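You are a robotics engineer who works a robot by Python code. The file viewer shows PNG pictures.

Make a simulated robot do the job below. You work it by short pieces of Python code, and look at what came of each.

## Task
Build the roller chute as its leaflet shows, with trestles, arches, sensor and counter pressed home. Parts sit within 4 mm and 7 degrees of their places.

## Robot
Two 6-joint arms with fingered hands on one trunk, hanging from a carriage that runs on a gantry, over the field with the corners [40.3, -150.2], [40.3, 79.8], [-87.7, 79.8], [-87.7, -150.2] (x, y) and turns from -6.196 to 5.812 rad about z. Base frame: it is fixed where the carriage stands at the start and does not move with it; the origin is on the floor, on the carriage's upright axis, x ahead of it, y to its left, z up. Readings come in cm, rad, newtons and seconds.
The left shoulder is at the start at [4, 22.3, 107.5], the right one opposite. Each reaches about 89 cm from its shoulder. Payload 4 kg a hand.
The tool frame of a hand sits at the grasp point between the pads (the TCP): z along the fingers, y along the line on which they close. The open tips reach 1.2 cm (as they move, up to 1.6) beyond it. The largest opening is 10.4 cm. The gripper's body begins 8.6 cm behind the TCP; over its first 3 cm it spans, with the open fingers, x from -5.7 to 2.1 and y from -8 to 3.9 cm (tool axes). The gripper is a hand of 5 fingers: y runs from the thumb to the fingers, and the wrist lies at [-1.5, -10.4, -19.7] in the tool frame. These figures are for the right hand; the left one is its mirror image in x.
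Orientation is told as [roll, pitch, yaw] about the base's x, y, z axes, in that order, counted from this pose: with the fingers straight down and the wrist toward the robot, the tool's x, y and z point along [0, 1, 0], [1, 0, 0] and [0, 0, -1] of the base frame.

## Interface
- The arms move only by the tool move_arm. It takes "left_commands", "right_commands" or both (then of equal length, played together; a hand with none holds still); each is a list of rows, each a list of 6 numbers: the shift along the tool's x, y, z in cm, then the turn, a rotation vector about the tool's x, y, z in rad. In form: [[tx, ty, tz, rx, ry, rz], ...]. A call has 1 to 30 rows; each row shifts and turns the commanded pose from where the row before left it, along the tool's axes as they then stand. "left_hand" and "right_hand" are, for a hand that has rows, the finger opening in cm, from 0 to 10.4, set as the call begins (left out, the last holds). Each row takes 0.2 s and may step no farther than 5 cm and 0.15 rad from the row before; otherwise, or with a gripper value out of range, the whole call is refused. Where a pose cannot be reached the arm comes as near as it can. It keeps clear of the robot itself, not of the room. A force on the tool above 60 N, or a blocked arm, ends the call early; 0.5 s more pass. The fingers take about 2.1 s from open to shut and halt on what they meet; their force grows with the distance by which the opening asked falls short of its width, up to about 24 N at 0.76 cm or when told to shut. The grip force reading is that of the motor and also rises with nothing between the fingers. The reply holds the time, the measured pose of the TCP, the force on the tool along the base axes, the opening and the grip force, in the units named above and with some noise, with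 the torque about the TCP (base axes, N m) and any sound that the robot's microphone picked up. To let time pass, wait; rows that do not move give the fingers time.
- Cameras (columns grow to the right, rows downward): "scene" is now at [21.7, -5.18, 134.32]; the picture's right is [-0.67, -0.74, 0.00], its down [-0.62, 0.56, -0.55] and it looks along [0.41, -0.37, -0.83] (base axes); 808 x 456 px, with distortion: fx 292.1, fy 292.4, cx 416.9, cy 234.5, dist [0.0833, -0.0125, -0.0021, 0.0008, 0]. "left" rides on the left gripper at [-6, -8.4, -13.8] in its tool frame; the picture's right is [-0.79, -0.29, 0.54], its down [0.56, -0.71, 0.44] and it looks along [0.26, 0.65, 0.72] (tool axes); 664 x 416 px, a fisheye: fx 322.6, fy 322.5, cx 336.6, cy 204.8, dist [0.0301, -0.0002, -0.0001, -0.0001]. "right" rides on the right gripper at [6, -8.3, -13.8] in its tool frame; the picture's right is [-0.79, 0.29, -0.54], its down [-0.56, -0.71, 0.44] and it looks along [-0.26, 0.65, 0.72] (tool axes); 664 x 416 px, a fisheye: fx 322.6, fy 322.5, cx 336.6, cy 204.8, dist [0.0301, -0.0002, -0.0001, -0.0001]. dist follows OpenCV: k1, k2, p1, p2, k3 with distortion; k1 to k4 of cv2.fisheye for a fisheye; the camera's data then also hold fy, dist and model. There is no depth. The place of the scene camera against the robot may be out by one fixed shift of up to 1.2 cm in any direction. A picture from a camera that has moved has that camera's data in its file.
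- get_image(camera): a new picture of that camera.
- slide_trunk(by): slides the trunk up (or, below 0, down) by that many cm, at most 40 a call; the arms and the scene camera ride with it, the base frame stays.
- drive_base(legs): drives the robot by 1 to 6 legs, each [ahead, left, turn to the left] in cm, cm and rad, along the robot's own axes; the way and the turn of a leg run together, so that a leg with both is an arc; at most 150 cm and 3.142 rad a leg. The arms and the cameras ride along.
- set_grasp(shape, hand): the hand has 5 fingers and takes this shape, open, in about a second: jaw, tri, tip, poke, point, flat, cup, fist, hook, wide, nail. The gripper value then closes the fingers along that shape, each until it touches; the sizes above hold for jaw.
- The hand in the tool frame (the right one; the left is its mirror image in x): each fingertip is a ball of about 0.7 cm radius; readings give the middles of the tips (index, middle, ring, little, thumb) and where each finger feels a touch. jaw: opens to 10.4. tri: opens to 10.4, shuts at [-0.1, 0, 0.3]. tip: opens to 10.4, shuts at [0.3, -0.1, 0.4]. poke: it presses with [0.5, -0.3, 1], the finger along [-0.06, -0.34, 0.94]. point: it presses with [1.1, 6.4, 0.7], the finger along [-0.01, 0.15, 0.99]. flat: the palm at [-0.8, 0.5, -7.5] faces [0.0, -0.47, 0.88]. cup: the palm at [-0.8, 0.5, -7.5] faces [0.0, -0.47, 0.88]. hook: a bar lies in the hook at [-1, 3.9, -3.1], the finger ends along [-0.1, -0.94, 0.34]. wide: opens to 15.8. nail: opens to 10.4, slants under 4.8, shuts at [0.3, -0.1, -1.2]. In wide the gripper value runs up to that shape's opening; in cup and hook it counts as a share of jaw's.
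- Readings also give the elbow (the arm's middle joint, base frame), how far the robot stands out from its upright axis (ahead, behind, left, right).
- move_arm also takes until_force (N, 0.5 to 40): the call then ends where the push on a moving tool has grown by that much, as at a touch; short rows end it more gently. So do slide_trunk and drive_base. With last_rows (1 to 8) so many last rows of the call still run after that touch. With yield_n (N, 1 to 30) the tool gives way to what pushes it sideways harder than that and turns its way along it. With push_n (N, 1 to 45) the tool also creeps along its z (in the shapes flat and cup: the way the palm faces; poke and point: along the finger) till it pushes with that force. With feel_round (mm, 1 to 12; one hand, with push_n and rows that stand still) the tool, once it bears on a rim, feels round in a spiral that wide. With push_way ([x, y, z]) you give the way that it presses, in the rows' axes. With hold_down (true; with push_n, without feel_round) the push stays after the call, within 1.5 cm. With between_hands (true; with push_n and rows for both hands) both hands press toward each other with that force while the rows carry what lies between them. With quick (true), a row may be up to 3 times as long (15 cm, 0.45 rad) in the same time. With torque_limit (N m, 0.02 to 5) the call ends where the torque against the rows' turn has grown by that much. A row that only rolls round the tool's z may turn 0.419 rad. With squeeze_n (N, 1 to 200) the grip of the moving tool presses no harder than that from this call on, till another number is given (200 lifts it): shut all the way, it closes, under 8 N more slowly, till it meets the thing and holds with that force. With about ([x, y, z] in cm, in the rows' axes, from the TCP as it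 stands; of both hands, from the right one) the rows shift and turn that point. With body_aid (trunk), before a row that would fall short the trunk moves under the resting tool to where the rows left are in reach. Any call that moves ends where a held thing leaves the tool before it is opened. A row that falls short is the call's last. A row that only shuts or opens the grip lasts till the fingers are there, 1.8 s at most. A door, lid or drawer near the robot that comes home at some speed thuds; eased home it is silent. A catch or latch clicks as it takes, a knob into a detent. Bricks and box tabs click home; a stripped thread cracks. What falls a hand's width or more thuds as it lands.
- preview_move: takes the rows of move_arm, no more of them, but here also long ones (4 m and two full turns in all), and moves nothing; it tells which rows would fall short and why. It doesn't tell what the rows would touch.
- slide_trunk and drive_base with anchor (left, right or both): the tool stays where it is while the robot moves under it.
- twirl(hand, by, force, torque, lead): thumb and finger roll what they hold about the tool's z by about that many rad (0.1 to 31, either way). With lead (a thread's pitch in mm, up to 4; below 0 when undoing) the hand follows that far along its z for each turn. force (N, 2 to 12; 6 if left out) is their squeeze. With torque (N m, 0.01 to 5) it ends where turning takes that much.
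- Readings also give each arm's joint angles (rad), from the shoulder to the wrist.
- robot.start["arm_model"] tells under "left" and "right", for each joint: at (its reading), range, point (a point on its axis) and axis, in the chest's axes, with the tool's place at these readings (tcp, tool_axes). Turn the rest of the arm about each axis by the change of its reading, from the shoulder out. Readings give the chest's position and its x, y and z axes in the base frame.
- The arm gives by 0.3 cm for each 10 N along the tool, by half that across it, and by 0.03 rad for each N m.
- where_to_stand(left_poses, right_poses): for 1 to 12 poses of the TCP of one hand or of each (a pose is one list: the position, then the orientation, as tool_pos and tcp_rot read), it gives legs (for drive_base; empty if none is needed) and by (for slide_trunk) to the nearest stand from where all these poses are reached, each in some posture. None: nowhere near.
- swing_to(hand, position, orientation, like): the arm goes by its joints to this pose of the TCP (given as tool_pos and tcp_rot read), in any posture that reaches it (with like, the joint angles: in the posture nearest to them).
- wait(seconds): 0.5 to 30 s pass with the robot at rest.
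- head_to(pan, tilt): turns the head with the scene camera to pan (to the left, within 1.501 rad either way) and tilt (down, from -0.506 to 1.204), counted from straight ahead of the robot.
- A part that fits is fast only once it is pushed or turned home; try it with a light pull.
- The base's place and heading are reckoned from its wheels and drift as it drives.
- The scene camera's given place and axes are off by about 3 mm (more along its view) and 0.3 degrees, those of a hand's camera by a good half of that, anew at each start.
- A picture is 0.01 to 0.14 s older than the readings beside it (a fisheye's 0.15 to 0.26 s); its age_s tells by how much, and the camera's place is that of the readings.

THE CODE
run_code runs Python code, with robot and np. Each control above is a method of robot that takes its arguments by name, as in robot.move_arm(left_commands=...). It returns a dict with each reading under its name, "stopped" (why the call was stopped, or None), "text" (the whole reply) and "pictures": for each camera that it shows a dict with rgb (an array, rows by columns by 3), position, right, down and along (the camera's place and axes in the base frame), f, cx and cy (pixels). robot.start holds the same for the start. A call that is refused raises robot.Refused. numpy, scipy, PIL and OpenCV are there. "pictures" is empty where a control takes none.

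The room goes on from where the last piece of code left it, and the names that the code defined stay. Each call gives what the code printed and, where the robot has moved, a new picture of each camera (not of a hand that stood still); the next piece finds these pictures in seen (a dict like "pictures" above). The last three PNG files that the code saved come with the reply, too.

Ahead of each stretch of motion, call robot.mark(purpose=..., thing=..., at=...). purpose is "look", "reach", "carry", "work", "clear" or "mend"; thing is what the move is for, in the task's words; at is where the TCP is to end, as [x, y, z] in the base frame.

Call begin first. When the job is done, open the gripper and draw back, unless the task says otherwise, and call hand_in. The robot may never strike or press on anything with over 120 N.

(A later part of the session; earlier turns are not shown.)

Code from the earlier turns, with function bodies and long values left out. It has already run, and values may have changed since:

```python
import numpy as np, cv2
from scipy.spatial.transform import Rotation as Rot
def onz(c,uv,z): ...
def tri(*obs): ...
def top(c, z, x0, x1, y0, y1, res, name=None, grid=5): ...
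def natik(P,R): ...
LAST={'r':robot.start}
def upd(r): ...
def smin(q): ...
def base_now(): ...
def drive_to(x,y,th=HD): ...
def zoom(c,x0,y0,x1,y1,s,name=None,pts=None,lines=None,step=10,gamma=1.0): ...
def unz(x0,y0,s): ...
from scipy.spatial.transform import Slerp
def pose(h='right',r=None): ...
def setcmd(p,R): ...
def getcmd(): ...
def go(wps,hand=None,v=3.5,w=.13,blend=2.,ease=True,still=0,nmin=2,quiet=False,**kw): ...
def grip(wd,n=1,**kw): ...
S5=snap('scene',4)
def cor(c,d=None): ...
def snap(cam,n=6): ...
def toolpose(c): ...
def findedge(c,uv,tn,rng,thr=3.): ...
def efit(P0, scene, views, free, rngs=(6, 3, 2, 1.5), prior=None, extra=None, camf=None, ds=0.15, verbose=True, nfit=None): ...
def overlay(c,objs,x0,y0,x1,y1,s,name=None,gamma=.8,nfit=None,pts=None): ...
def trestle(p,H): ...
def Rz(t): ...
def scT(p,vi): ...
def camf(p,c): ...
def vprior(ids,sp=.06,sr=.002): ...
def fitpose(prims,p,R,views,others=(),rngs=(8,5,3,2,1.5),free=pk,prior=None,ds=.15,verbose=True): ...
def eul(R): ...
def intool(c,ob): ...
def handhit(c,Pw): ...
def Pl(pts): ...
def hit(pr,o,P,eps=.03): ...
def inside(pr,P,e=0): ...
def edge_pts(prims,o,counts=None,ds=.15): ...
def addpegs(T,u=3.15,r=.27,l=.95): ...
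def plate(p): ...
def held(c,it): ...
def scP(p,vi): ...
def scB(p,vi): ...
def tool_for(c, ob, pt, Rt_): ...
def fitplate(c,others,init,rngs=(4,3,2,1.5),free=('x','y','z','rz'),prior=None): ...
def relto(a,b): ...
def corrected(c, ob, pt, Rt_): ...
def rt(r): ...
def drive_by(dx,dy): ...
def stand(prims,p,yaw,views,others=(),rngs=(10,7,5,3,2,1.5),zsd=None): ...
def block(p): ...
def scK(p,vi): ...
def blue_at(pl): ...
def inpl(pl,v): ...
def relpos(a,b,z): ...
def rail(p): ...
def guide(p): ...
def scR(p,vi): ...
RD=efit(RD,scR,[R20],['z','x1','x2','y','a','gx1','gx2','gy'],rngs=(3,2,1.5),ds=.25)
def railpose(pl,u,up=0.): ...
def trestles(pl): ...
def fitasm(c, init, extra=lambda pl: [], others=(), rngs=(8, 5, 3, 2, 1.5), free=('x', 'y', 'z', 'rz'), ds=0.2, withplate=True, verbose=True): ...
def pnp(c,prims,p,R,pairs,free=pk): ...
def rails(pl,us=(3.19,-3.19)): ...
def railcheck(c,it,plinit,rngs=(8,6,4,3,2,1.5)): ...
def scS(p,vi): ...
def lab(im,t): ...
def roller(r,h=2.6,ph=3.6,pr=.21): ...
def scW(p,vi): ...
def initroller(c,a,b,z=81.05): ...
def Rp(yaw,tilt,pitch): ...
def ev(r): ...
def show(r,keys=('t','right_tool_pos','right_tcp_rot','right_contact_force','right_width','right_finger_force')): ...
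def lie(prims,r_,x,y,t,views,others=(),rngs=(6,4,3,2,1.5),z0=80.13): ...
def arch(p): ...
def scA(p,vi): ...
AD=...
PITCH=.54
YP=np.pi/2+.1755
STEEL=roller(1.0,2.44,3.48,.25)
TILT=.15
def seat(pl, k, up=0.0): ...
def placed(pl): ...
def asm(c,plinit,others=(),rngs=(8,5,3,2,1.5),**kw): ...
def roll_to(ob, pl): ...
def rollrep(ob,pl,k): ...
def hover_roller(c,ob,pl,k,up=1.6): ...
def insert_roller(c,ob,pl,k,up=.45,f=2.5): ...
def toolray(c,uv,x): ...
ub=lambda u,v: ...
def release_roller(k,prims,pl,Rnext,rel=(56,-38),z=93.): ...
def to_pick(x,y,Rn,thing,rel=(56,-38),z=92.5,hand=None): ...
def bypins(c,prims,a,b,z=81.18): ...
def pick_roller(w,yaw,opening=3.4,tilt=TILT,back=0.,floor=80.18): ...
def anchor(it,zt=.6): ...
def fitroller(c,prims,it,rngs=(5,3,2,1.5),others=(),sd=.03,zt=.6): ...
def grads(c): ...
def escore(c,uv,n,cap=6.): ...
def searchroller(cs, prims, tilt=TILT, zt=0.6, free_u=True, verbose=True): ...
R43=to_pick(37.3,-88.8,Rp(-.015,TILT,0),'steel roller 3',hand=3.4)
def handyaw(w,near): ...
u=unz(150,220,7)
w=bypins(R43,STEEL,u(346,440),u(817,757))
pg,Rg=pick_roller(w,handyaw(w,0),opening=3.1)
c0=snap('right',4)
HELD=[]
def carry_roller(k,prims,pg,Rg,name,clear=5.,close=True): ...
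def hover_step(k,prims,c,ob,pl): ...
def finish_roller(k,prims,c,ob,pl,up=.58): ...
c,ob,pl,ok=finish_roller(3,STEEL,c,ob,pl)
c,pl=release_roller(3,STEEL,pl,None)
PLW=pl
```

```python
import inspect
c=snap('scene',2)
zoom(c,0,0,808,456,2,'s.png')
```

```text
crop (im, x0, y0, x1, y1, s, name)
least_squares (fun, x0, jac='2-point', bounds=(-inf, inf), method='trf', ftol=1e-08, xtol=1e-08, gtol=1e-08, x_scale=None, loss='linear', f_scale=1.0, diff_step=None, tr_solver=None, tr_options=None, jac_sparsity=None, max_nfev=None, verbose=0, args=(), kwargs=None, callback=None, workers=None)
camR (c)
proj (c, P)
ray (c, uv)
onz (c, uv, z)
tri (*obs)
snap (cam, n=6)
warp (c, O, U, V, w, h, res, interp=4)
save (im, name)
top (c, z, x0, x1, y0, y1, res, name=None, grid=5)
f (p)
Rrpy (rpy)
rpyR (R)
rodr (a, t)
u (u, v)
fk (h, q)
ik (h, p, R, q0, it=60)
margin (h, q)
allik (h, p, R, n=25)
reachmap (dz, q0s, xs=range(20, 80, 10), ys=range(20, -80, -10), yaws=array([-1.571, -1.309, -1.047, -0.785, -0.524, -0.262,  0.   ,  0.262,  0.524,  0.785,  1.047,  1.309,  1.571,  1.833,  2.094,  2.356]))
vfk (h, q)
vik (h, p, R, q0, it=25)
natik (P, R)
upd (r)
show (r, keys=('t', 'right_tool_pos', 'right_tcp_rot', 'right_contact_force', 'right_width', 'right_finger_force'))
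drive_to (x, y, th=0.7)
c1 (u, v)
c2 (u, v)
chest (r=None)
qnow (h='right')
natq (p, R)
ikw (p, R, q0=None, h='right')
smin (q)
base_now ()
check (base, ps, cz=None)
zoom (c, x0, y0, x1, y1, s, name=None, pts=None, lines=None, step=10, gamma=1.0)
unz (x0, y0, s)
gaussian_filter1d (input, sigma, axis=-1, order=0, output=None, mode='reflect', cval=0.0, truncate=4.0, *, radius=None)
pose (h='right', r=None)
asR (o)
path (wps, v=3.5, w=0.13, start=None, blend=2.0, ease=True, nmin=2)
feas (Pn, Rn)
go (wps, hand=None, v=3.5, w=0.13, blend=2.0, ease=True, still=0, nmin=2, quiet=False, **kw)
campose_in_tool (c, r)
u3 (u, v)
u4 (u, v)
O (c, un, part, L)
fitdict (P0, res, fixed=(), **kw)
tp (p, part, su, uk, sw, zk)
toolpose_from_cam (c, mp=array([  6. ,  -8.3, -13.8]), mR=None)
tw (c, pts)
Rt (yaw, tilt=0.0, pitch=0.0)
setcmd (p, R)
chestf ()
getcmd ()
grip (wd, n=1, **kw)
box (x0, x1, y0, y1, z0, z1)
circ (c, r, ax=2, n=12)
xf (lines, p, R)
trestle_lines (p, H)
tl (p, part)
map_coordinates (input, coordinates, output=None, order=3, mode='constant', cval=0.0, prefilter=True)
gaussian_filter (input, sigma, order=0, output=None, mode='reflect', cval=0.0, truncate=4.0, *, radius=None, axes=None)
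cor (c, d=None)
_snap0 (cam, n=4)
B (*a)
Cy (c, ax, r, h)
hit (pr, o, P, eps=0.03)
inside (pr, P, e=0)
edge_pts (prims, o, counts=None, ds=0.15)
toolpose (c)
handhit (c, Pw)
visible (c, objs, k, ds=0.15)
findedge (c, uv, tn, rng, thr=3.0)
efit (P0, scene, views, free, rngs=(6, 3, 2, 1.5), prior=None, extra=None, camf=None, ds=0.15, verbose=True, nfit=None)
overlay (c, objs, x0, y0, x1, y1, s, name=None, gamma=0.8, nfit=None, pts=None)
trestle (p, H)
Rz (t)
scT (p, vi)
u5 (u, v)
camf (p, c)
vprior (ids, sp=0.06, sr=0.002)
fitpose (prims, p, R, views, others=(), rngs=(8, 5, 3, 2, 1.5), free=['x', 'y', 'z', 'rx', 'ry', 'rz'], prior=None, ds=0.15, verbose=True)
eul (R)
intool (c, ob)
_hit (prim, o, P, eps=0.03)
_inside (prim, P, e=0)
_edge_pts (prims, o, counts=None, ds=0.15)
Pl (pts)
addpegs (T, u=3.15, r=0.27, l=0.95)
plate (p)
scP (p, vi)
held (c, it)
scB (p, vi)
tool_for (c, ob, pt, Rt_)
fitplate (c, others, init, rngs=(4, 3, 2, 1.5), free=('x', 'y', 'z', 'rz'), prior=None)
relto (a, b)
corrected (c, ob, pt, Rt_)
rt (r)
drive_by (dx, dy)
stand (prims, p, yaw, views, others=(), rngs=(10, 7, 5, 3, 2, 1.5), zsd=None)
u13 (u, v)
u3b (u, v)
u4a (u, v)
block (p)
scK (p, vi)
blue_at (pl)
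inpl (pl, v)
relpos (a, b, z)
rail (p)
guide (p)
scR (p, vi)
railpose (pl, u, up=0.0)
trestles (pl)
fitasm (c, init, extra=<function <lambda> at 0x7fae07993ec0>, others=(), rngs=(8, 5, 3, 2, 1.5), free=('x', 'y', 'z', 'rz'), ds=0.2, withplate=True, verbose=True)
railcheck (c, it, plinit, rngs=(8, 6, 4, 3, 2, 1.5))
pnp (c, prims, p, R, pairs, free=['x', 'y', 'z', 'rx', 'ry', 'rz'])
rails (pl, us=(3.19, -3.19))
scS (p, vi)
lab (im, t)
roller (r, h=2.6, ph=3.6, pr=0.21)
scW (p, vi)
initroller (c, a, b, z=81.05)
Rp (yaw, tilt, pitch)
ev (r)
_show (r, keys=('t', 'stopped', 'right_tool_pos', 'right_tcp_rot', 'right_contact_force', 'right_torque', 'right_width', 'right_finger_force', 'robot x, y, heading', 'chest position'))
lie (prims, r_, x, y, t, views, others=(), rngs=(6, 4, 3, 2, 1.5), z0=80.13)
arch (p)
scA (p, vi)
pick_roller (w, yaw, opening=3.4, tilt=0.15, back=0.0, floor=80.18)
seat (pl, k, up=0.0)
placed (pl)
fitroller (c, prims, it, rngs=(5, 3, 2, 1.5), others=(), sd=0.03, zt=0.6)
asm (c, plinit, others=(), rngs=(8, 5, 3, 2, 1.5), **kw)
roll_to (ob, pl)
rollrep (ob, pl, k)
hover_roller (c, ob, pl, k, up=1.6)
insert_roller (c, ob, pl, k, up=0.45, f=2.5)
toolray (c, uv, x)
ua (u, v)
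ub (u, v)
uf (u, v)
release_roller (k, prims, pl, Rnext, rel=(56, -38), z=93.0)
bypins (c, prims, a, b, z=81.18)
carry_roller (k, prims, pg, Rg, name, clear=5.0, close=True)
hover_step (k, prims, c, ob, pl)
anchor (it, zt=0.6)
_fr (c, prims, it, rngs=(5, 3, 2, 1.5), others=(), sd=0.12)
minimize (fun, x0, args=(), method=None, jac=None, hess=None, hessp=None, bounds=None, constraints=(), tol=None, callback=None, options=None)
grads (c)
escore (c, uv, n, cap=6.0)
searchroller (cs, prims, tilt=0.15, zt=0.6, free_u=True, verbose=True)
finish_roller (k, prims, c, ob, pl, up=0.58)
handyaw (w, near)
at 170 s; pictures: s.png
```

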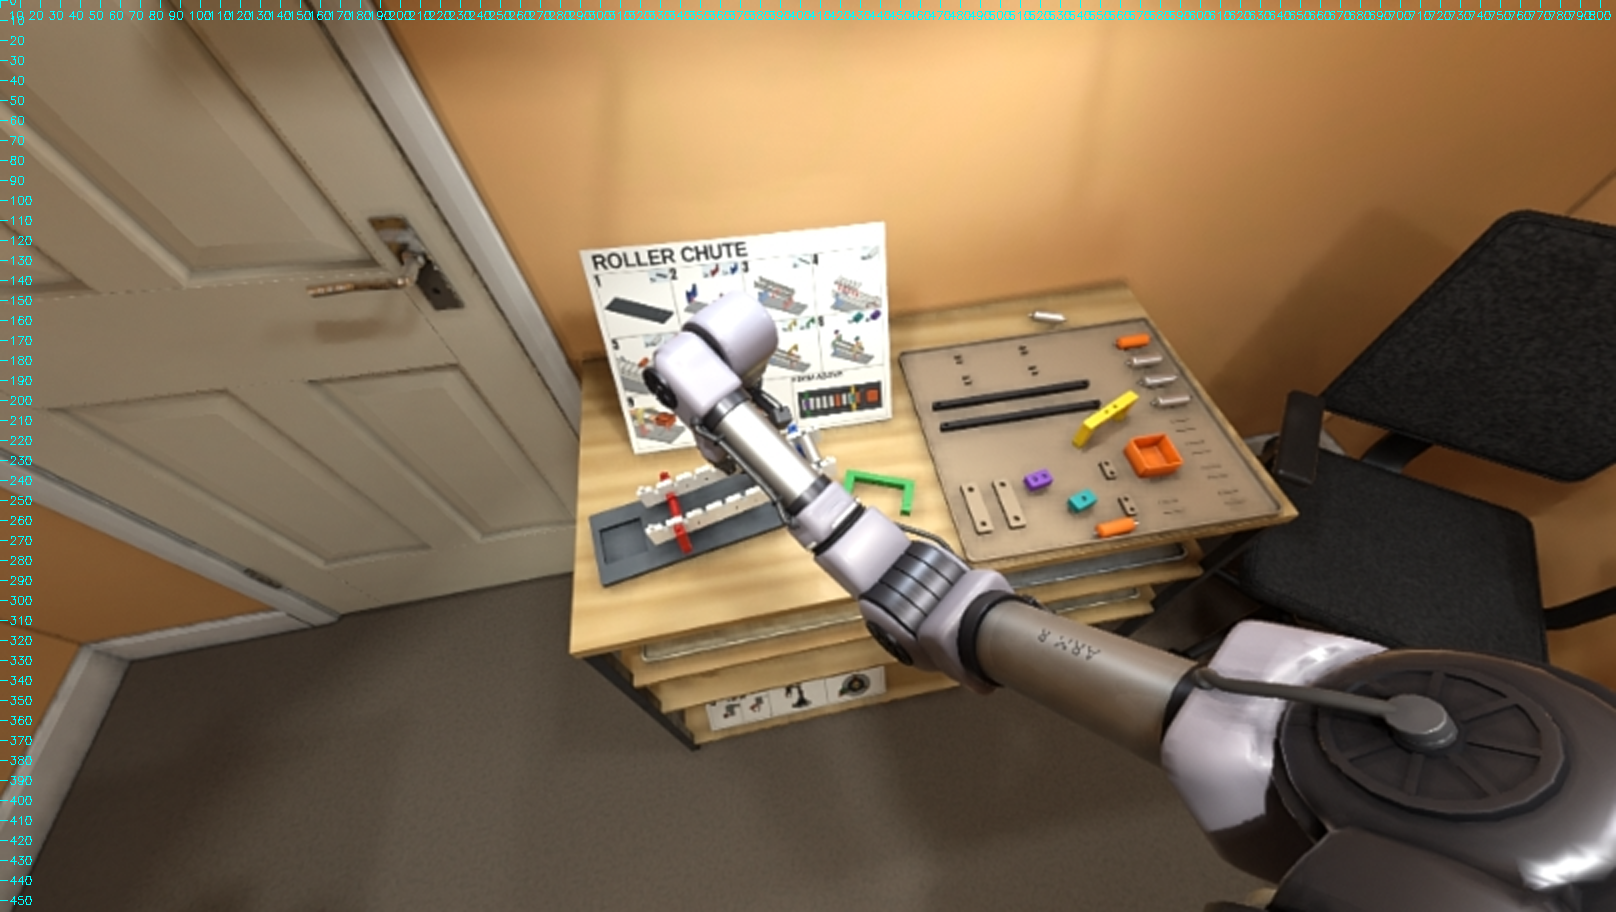

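```python
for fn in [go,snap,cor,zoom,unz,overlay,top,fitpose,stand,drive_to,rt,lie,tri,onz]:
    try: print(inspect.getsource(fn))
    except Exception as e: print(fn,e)
print(base_now(),getcmd(),PLW[1],eul(PLW[2]),YP,TILT,PITCH,RD,AD)
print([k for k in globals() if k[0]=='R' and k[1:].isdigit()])
```

```text
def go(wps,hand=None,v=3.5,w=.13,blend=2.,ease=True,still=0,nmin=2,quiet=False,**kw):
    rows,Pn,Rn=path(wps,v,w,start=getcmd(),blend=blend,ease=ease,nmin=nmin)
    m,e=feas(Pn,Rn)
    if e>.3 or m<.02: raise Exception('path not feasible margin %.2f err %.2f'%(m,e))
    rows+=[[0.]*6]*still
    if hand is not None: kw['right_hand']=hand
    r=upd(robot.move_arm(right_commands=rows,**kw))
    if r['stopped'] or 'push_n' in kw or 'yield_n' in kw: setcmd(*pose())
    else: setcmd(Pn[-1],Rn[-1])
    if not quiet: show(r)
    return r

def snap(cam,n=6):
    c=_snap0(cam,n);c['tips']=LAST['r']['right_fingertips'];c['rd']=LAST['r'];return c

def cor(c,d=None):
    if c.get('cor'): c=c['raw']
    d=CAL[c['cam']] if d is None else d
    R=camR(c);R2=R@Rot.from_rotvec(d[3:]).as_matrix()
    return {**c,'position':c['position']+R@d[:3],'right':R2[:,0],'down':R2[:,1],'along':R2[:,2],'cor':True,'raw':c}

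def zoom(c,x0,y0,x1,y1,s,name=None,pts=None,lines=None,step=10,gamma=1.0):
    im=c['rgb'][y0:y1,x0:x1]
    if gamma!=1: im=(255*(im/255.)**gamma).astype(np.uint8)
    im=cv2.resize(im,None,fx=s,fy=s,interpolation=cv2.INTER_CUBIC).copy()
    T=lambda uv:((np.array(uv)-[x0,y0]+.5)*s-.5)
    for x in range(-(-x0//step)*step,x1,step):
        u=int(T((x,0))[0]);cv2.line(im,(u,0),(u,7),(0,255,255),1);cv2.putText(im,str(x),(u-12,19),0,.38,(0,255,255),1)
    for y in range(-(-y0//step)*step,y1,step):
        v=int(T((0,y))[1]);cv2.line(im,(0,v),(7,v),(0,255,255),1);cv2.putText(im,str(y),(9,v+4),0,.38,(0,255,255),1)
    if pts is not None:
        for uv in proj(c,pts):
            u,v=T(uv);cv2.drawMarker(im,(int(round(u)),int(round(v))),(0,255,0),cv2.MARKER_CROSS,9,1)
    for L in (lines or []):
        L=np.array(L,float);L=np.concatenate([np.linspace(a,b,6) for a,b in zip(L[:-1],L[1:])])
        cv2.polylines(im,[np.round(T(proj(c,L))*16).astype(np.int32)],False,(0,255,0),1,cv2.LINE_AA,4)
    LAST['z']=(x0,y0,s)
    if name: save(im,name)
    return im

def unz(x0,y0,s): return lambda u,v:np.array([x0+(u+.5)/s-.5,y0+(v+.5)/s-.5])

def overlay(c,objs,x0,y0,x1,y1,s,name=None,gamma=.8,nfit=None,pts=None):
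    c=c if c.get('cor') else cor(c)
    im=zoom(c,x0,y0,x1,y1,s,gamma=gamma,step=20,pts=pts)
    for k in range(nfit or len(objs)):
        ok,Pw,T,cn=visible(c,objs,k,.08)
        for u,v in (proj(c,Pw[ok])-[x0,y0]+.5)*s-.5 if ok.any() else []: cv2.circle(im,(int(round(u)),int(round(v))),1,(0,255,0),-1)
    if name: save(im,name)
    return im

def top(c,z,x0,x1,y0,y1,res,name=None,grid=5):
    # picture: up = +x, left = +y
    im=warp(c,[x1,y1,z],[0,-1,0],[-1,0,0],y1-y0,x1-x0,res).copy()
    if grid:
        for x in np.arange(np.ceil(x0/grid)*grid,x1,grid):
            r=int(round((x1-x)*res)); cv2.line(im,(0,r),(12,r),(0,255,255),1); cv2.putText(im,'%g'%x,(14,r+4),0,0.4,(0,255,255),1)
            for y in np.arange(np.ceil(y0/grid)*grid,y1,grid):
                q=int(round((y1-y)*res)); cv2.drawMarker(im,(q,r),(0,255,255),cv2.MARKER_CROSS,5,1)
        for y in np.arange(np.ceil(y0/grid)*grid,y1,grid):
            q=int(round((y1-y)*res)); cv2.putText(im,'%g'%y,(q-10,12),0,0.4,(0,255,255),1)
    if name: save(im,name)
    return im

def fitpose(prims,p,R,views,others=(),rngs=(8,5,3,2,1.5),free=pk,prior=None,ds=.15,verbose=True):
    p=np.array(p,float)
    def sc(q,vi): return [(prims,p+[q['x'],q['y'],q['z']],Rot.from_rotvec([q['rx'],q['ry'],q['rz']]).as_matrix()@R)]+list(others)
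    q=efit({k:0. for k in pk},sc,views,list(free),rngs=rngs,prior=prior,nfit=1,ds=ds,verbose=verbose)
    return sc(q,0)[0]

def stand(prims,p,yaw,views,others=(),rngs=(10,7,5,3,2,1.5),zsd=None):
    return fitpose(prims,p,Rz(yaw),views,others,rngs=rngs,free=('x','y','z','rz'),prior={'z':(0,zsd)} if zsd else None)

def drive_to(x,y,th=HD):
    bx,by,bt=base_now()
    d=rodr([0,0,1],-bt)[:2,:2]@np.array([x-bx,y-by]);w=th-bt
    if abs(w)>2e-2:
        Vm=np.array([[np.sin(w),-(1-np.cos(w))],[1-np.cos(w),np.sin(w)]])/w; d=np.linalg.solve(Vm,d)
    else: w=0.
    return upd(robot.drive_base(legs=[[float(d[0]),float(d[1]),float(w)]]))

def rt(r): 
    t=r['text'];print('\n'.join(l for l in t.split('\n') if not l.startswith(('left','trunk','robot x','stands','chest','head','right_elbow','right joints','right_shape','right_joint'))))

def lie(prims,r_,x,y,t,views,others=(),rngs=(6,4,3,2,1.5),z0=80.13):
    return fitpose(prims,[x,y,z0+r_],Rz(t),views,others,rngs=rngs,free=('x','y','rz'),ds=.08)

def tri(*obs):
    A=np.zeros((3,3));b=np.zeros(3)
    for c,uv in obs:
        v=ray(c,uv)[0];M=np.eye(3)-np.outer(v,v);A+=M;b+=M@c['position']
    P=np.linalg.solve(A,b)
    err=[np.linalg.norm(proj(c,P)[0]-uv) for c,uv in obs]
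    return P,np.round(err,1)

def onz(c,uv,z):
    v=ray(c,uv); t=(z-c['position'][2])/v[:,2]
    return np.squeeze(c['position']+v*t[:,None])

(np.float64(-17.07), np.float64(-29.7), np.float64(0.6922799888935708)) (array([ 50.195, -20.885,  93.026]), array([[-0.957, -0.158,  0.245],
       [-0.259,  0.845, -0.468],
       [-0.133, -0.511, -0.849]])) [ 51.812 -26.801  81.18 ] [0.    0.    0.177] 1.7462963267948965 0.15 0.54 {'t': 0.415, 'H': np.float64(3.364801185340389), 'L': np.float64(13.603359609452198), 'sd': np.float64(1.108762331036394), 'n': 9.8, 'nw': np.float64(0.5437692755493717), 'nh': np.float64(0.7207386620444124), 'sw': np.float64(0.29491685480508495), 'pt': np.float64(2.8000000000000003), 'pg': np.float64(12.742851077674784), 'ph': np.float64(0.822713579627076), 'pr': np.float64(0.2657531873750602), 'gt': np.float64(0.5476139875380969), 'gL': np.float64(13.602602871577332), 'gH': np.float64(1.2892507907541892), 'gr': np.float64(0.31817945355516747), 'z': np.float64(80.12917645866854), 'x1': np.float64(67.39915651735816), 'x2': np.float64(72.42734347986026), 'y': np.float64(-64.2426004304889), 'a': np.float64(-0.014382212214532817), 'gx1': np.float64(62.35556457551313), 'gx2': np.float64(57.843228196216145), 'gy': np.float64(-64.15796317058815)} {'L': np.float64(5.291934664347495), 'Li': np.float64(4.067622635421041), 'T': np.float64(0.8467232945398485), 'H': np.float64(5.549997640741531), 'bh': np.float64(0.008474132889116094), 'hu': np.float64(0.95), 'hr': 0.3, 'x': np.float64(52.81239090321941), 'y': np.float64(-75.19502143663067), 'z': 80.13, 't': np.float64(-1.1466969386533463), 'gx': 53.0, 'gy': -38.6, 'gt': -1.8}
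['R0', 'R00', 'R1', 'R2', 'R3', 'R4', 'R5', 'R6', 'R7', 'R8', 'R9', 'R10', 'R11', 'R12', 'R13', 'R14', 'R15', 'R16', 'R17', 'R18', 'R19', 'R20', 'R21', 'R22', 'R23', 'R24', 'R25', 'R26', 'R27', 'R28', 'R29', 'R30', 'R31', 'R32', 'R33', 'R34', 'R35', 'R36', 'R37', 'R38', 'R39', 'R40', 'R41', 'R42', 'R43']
at 170 s; pictures: none, as the robot has not moved
```

```python
def drive_path(ds):
    bx,by,bt=base_now();legs=[[*map(float,Rz(-bt)[:2,:2]@np.array(d,float)),0.] for d in ds]
    r=upd(robot.drive_base(legs=legs));setcmd(*pose());show(r);return r
robot.mark(purpose='reach',thing='roller 4 (steel)',at=[78.5,-77.3,81.7])
Rn=Rp(-.49,TILT,0)
ph=relpos(56,-38,93.);print(ph)
r=go([(ph,Rn)],v=2.5,w=.14,hand=3.4)
via=np.array([57.,-55.]);end=np.array([78.0,-77.1])
r=drive_path([via-ph[:2],end-via])
R44=snap('right',8);S44=snap('scene',4)
zoom(R44,0,0,664,416,2,'a.png');zoom(S44,200,50,700,350,3,'s.png',step=20)
```

```text
[ 50.294 -23.208  93.   ]
t=173.5; tool_pos=[50.38, -23.28, 93.12]; tcp_rot=[-0.144, -0.006, -0.49]; contact_force=[-0.2, -0.3, 0.3]; width=3.11; finger_force=0.0
t=177.2; tool_pos=[78.26, -76.71, 93.09]; tcp_rot=[-0.145, -0.005, -0.483]; contact_force=[0.4, -1.0, 0.7]; width=3.11; finger_force=0.0
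at 177 s; pictures: scene, right, left, a.png, s.png
```

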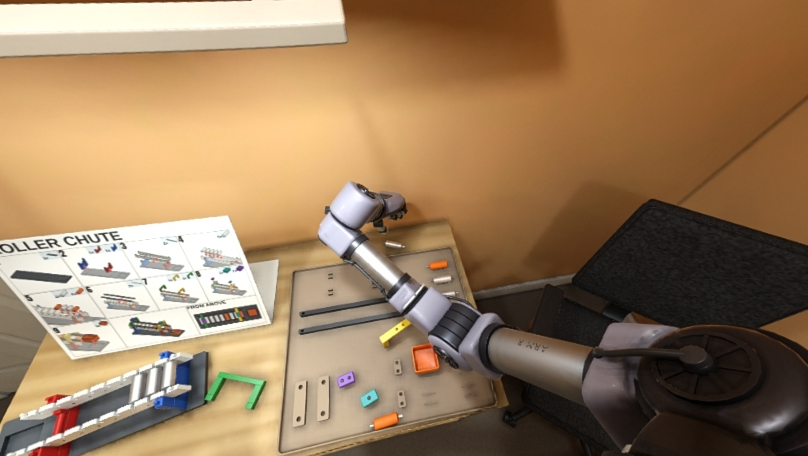

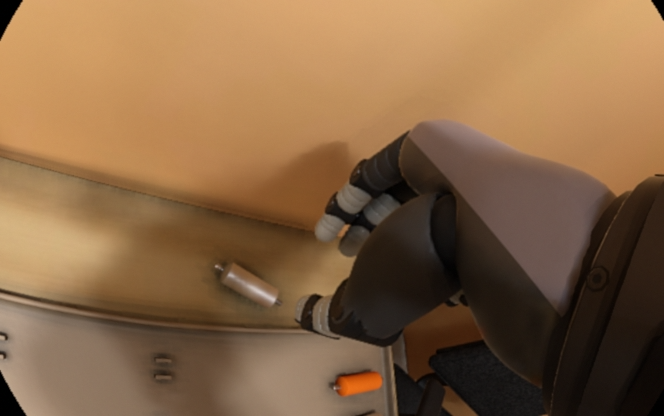

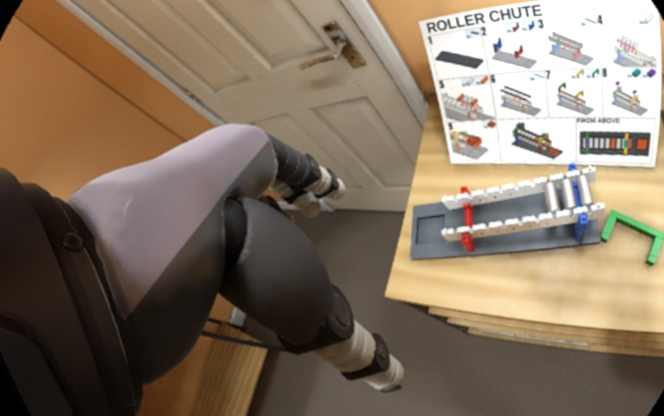

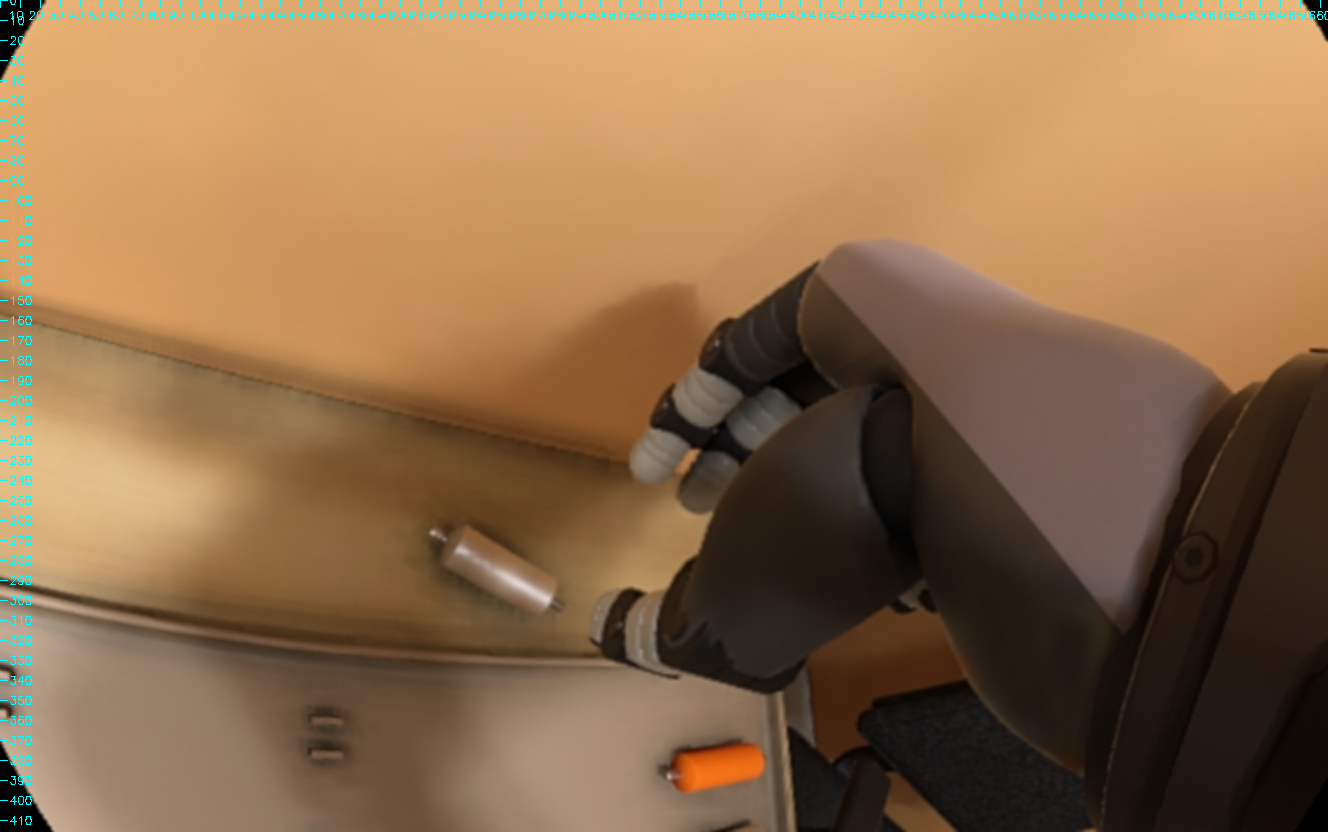

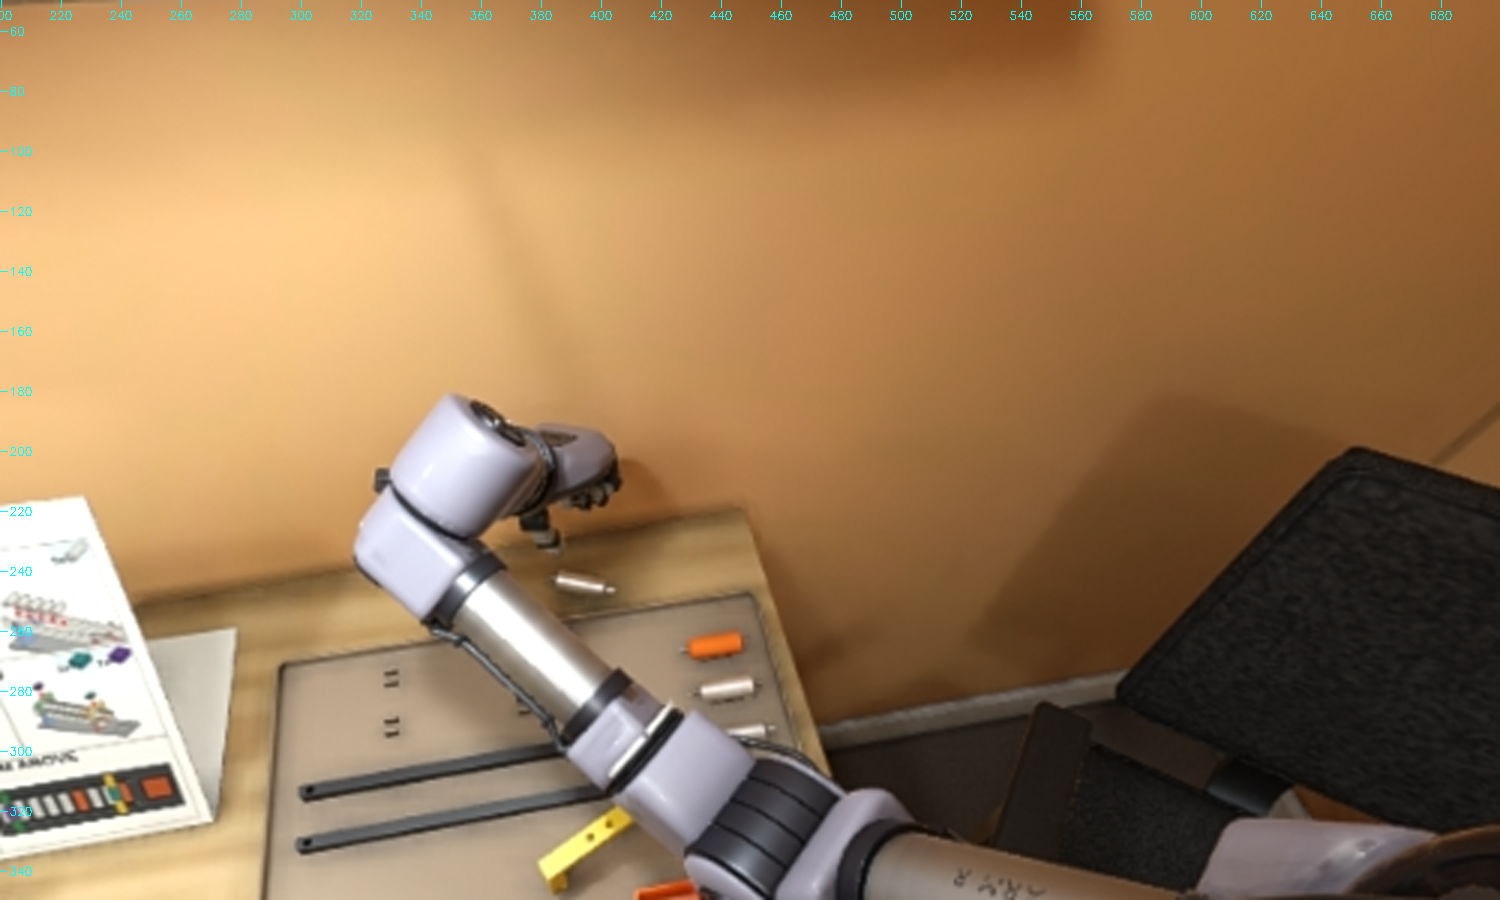

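```python
zoom(R44,200,240,310,330,10,'a.png');zoom(S44,370,225,420,260,16,'s.png',step=5)
u=unz(0,0,2)
print('table edge',onz(cor(R44),[u(10,322),u(300,398),u(600,466)],80.05))
print('tray rim',onz(cor(R44),[u(250,643),u(500,660),u(600,662)],80.7))
u=unz(200,50,3)
print('wall/floor',onz(cor(S44),[u(840,725),u(1100,672)],8),onz(cor(S44),[u(840,752),u(1100,700)],0))
print('table far',onz(cor(S44),[u(200,598),u(700,512),u(742,508)],80.05))
```

```text
table edge [[ 85.812 -56.163  80.05 ]
 [ 85.802 -68.92   80.05 ]
 [ 85.78  -84.303  80.05 ]]
tray rim [[ 75.76  -68.036  80.7  ]
 [ 75.783 -78.244  80.7  ]
 [ 75.72  -83.362  80.7  ]]
wall/floor [[  86.61  -121.364    8.   ]
 [  87.798 -171.397    8.   ]] [[  84.489 -122.166    0.   ]
 [  85.387 -173.764    0.   ]]
table far [[ 85.339 -40.087  80.05 ]
 [ 86.301 -91.627  80.05 ]
 [ 85.944 -96.252  80.05 ]]
at 177 s; pictures: a.png, s.png
```

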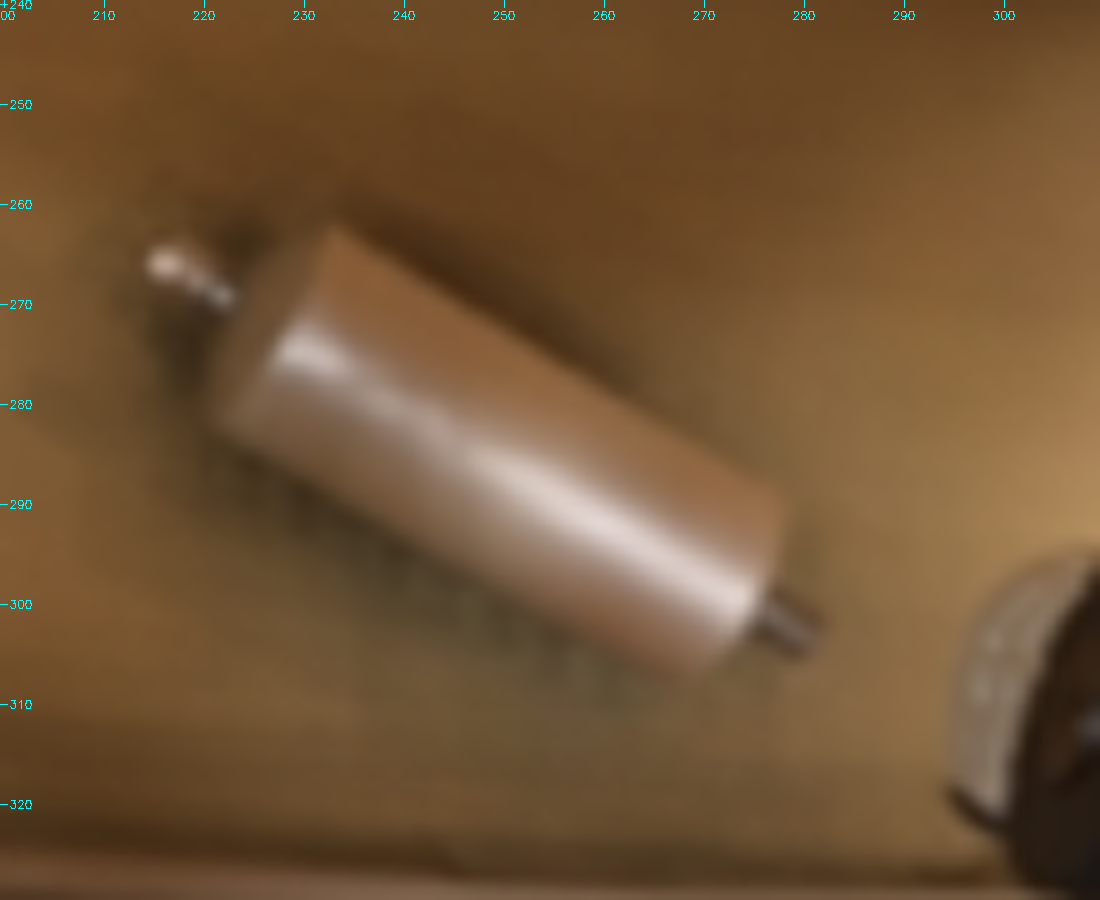

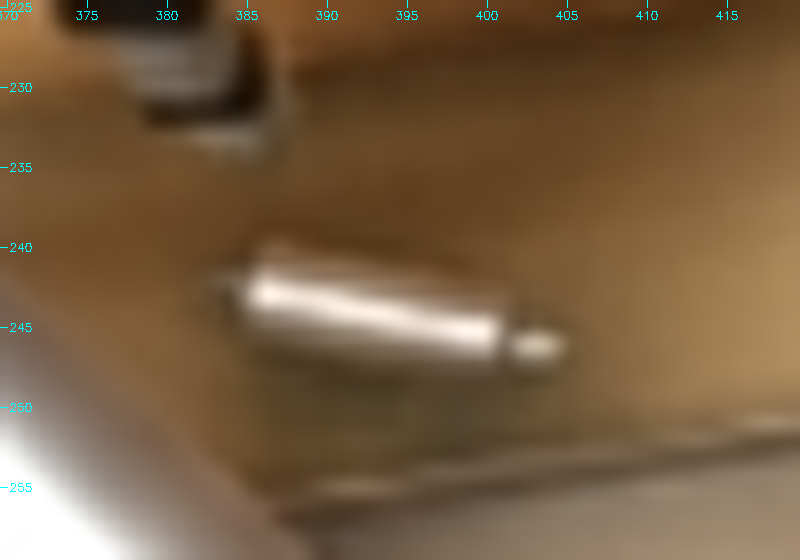

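```python
u=unz(200,240,10)
w=bypins(R44,STEEL,u(150,260),u(812,642),z=81.05)
print(w[1],eul(w[2]),handyaw(w,-.49),STEEL)
w2=lie(STEEL,STEEL[0][3] if False else 0.95,w[1][0],w[1][1],eul(w[2])[2],[R44],z0=80.1,rngs=(3,2,1.5));print(w2[1],eul(w2[2]))
overlay(R44,[w],200,240,310,330,8,'a.png');overlay(R44,[w2],200,240,310,330,8,'b.png')
```

```text
pins [ 80.86  -74.849  81.05 ] [ 78.139 -81.19   81.05 ] len 6.90
[ 79.499 -78.019  81.05 ] [0.    0.    1.165] -0.4053765730040688 [('cyl', array([0., 0., 0.]), 0, 1.0, 2.44), ('cyl', array([0., 0., 0.]), 0, 0.25, 3.48)]
n 269 rms 0.47 | x=0.050(0.012) y=-0.049(0.016) rz=-0.024(0.006)
[ 79.55  -78.068  81.05 ] [0.    0.    1.141]
at 177 s; pictures: a.png, b.png
```

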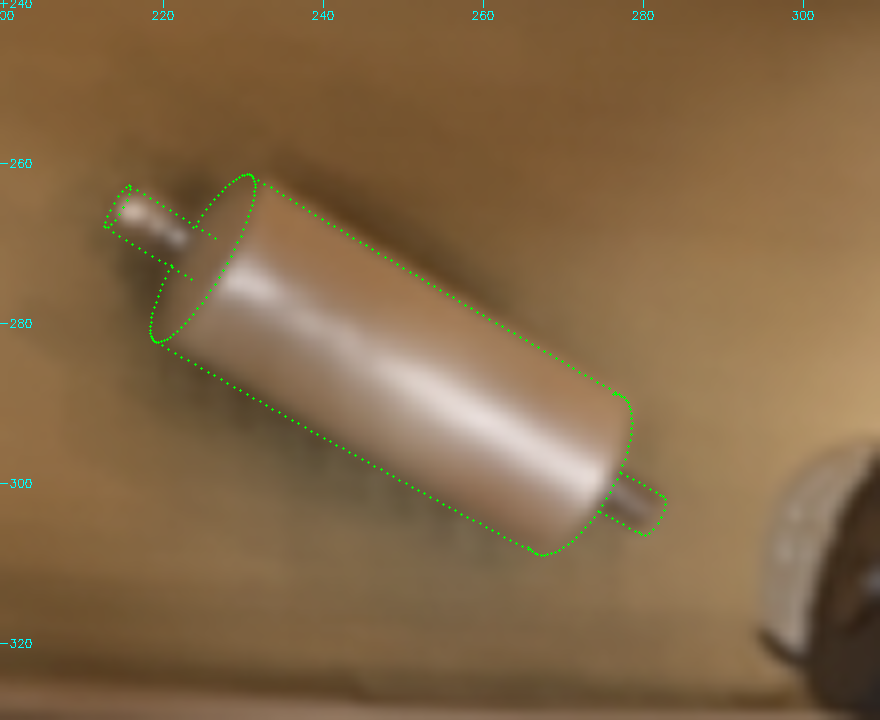

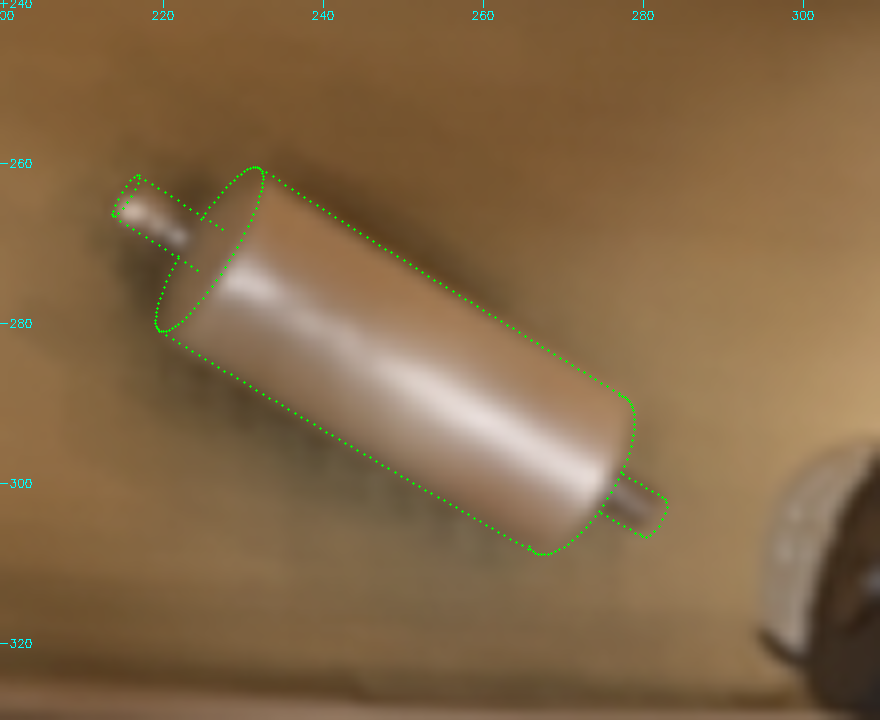

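```python
w=(STEEL,(w[1]*.6+w2[1]*.4),Rz(1.158))
pg,Rg=pick_roller(w,handyaw(w,-.49),opening=3.1,tilt=TILT,back=0,floor=80.06)
r=grip(0,squeeze_n=10)
c=snap('right',4);zoom(c,200,150,460,380,4,'a.png')
```

```text
t=179.4; tool_pos=[79.42, -77.77, 81.63]; tcp_rot=[-0.151, 0.0, -0.409]; contact_force=[-1.0, -0.1, -0.4]; width=2.98; finger_force=0.0
t=180.5; tool_pos=[79.41, -77.77, 81.65]; tcp_rot=[-0.151, 0.0, -0.409]; contact_force=[-0.2, -0.6, 1.8]; width=1.18; finger_force=10.1
[[0.65, 1.44, 0.38], [-0.99, 1.39, 0.33], [-2.58, -0.73, -5.74], [-4.14, -0.96, -6.37], [-0.02, -1.54, 0.28]] [('right_touch', [[0.72, 0.99, 0.37], [-0.94, 0.95, 0.61], None, None, [0.01, -0.95, 0.55]])]
at 181 s; pictures: scene, right, a.png
```

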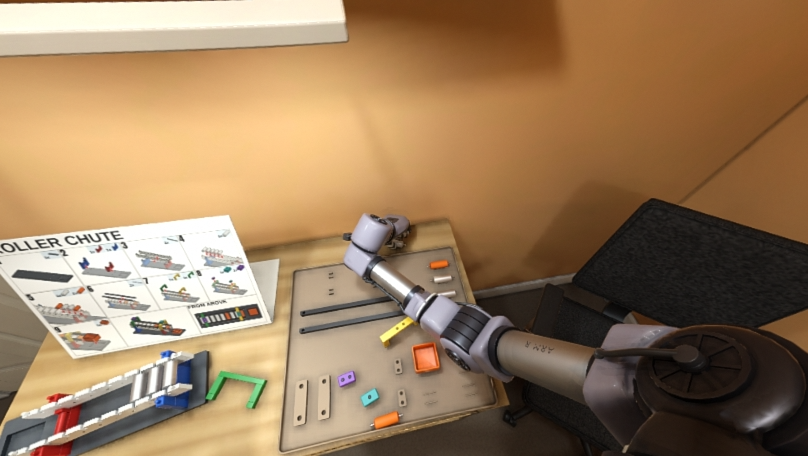

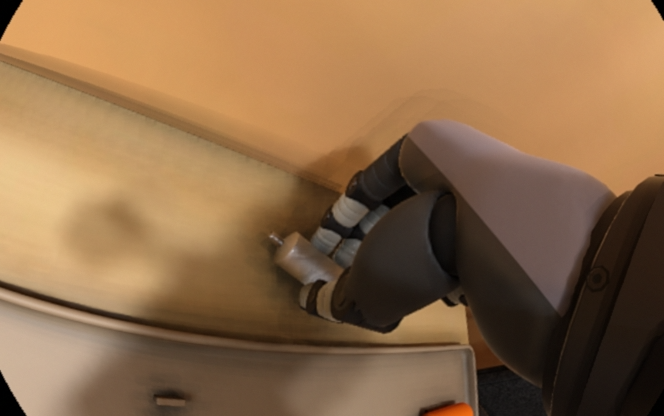

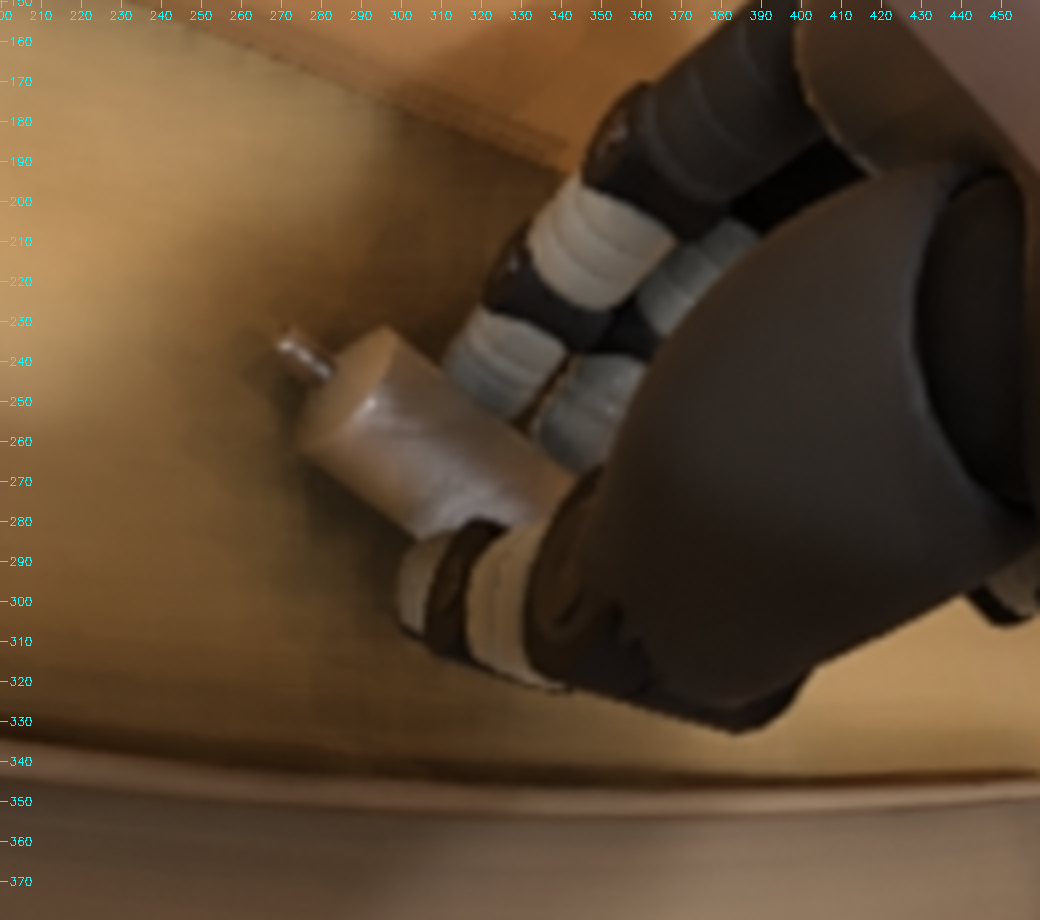

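```python
def carry_roller(k,prims,pg,Rg,name,clear=5.,close=True,off=(0,0),via=None,tilt=TILT):
    if close: r=grip(0,squeeze_n=10)
    tg=seat(PLW,k);robot.mark(purpose='carry',thing=name,at=seat(PLW,k,.6).tolist())
    Rc=Rp(YP+.05,tilt,PITCH);p0=relpos(57,-38,93.5);ph=p0+[off[0],off[1],0]
    Rm=Slerp([0,1],Rot.from_matrix([Rg,Rc]))(.15).as_matrix()
    r=go([(pg+[0,0,clear],Rg),(pg+[off[0]*.5,off[1]*.5,clear+3],Rm),(ph,Rc)],v=2.5,w=.14)
    if r['right_width']<.8 or r['stopped']: raise Exception('grip lost')
    HELD[:]=[snap('right',6)]
    d=tg[:2]-p0[:2]
    if via is None: r=drive_by(*d)
    else: d1=np.array(via)-ph[:2];r=drive_path([d1,d-d1])
    c=snap('right',8);HELD.append(c)
    ob=searchroller(HELD,prims,tilt=tilt);pl=asm(c,PLW,[ob],rngs=(10,7,5,3,2,1.5));print(pl[1],eul(pl[2])[2]);rollrep(ob,pl,k)
    overlay(c,[ob,pl]+trestles(pl)+rails(pl)+placed(pl),170,120,430,360,5,'a.png')
    return c,ob,pl
c,ob,pl=carry_roller(4,STEEL,pg,Rg,'roller 4 (steel)',close=False,off=(-3,0),via=(55,-52))
```

```text
t=184.9; tool_pos=[75.5, -76.0, 93.43]; tcp_rot=[-0.153, 0.539, 1.794]; contact_force=[-0.3, -0.3, 0.0]; width=1.26; finger_force=10.2
t=189.1; tool_pos=[47.41, -20.03, 93.45]; tcp_rot=[-0.152, 0.54, 1.786]; contact_force=[0.1, -0.1, -0.3]; width=1.25; finger_force=10.6
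joint [ 0.207 -0.088  0.068  0.01 ] score [0.748 1.109]
  single 0 [ 0.188 -0.085  0.039  0.025]
  single 1 [ 0.225 -0.077  0.068  0.013]
n 1393 rms 0.37 | x=0.000(0.005) y=0.171(0.006) z=-0.006(0.013) rz=-0.002(0.000)
[ 51.795 -26.633  81.173] 0.1753864538629799
roller 4 centre [-3.226 -0.849  5.48 ]  near pin [-0.767  5.401]  far pin [-0.93   5.558]
at 189 s; pictures: scene, right, left, a.png
```

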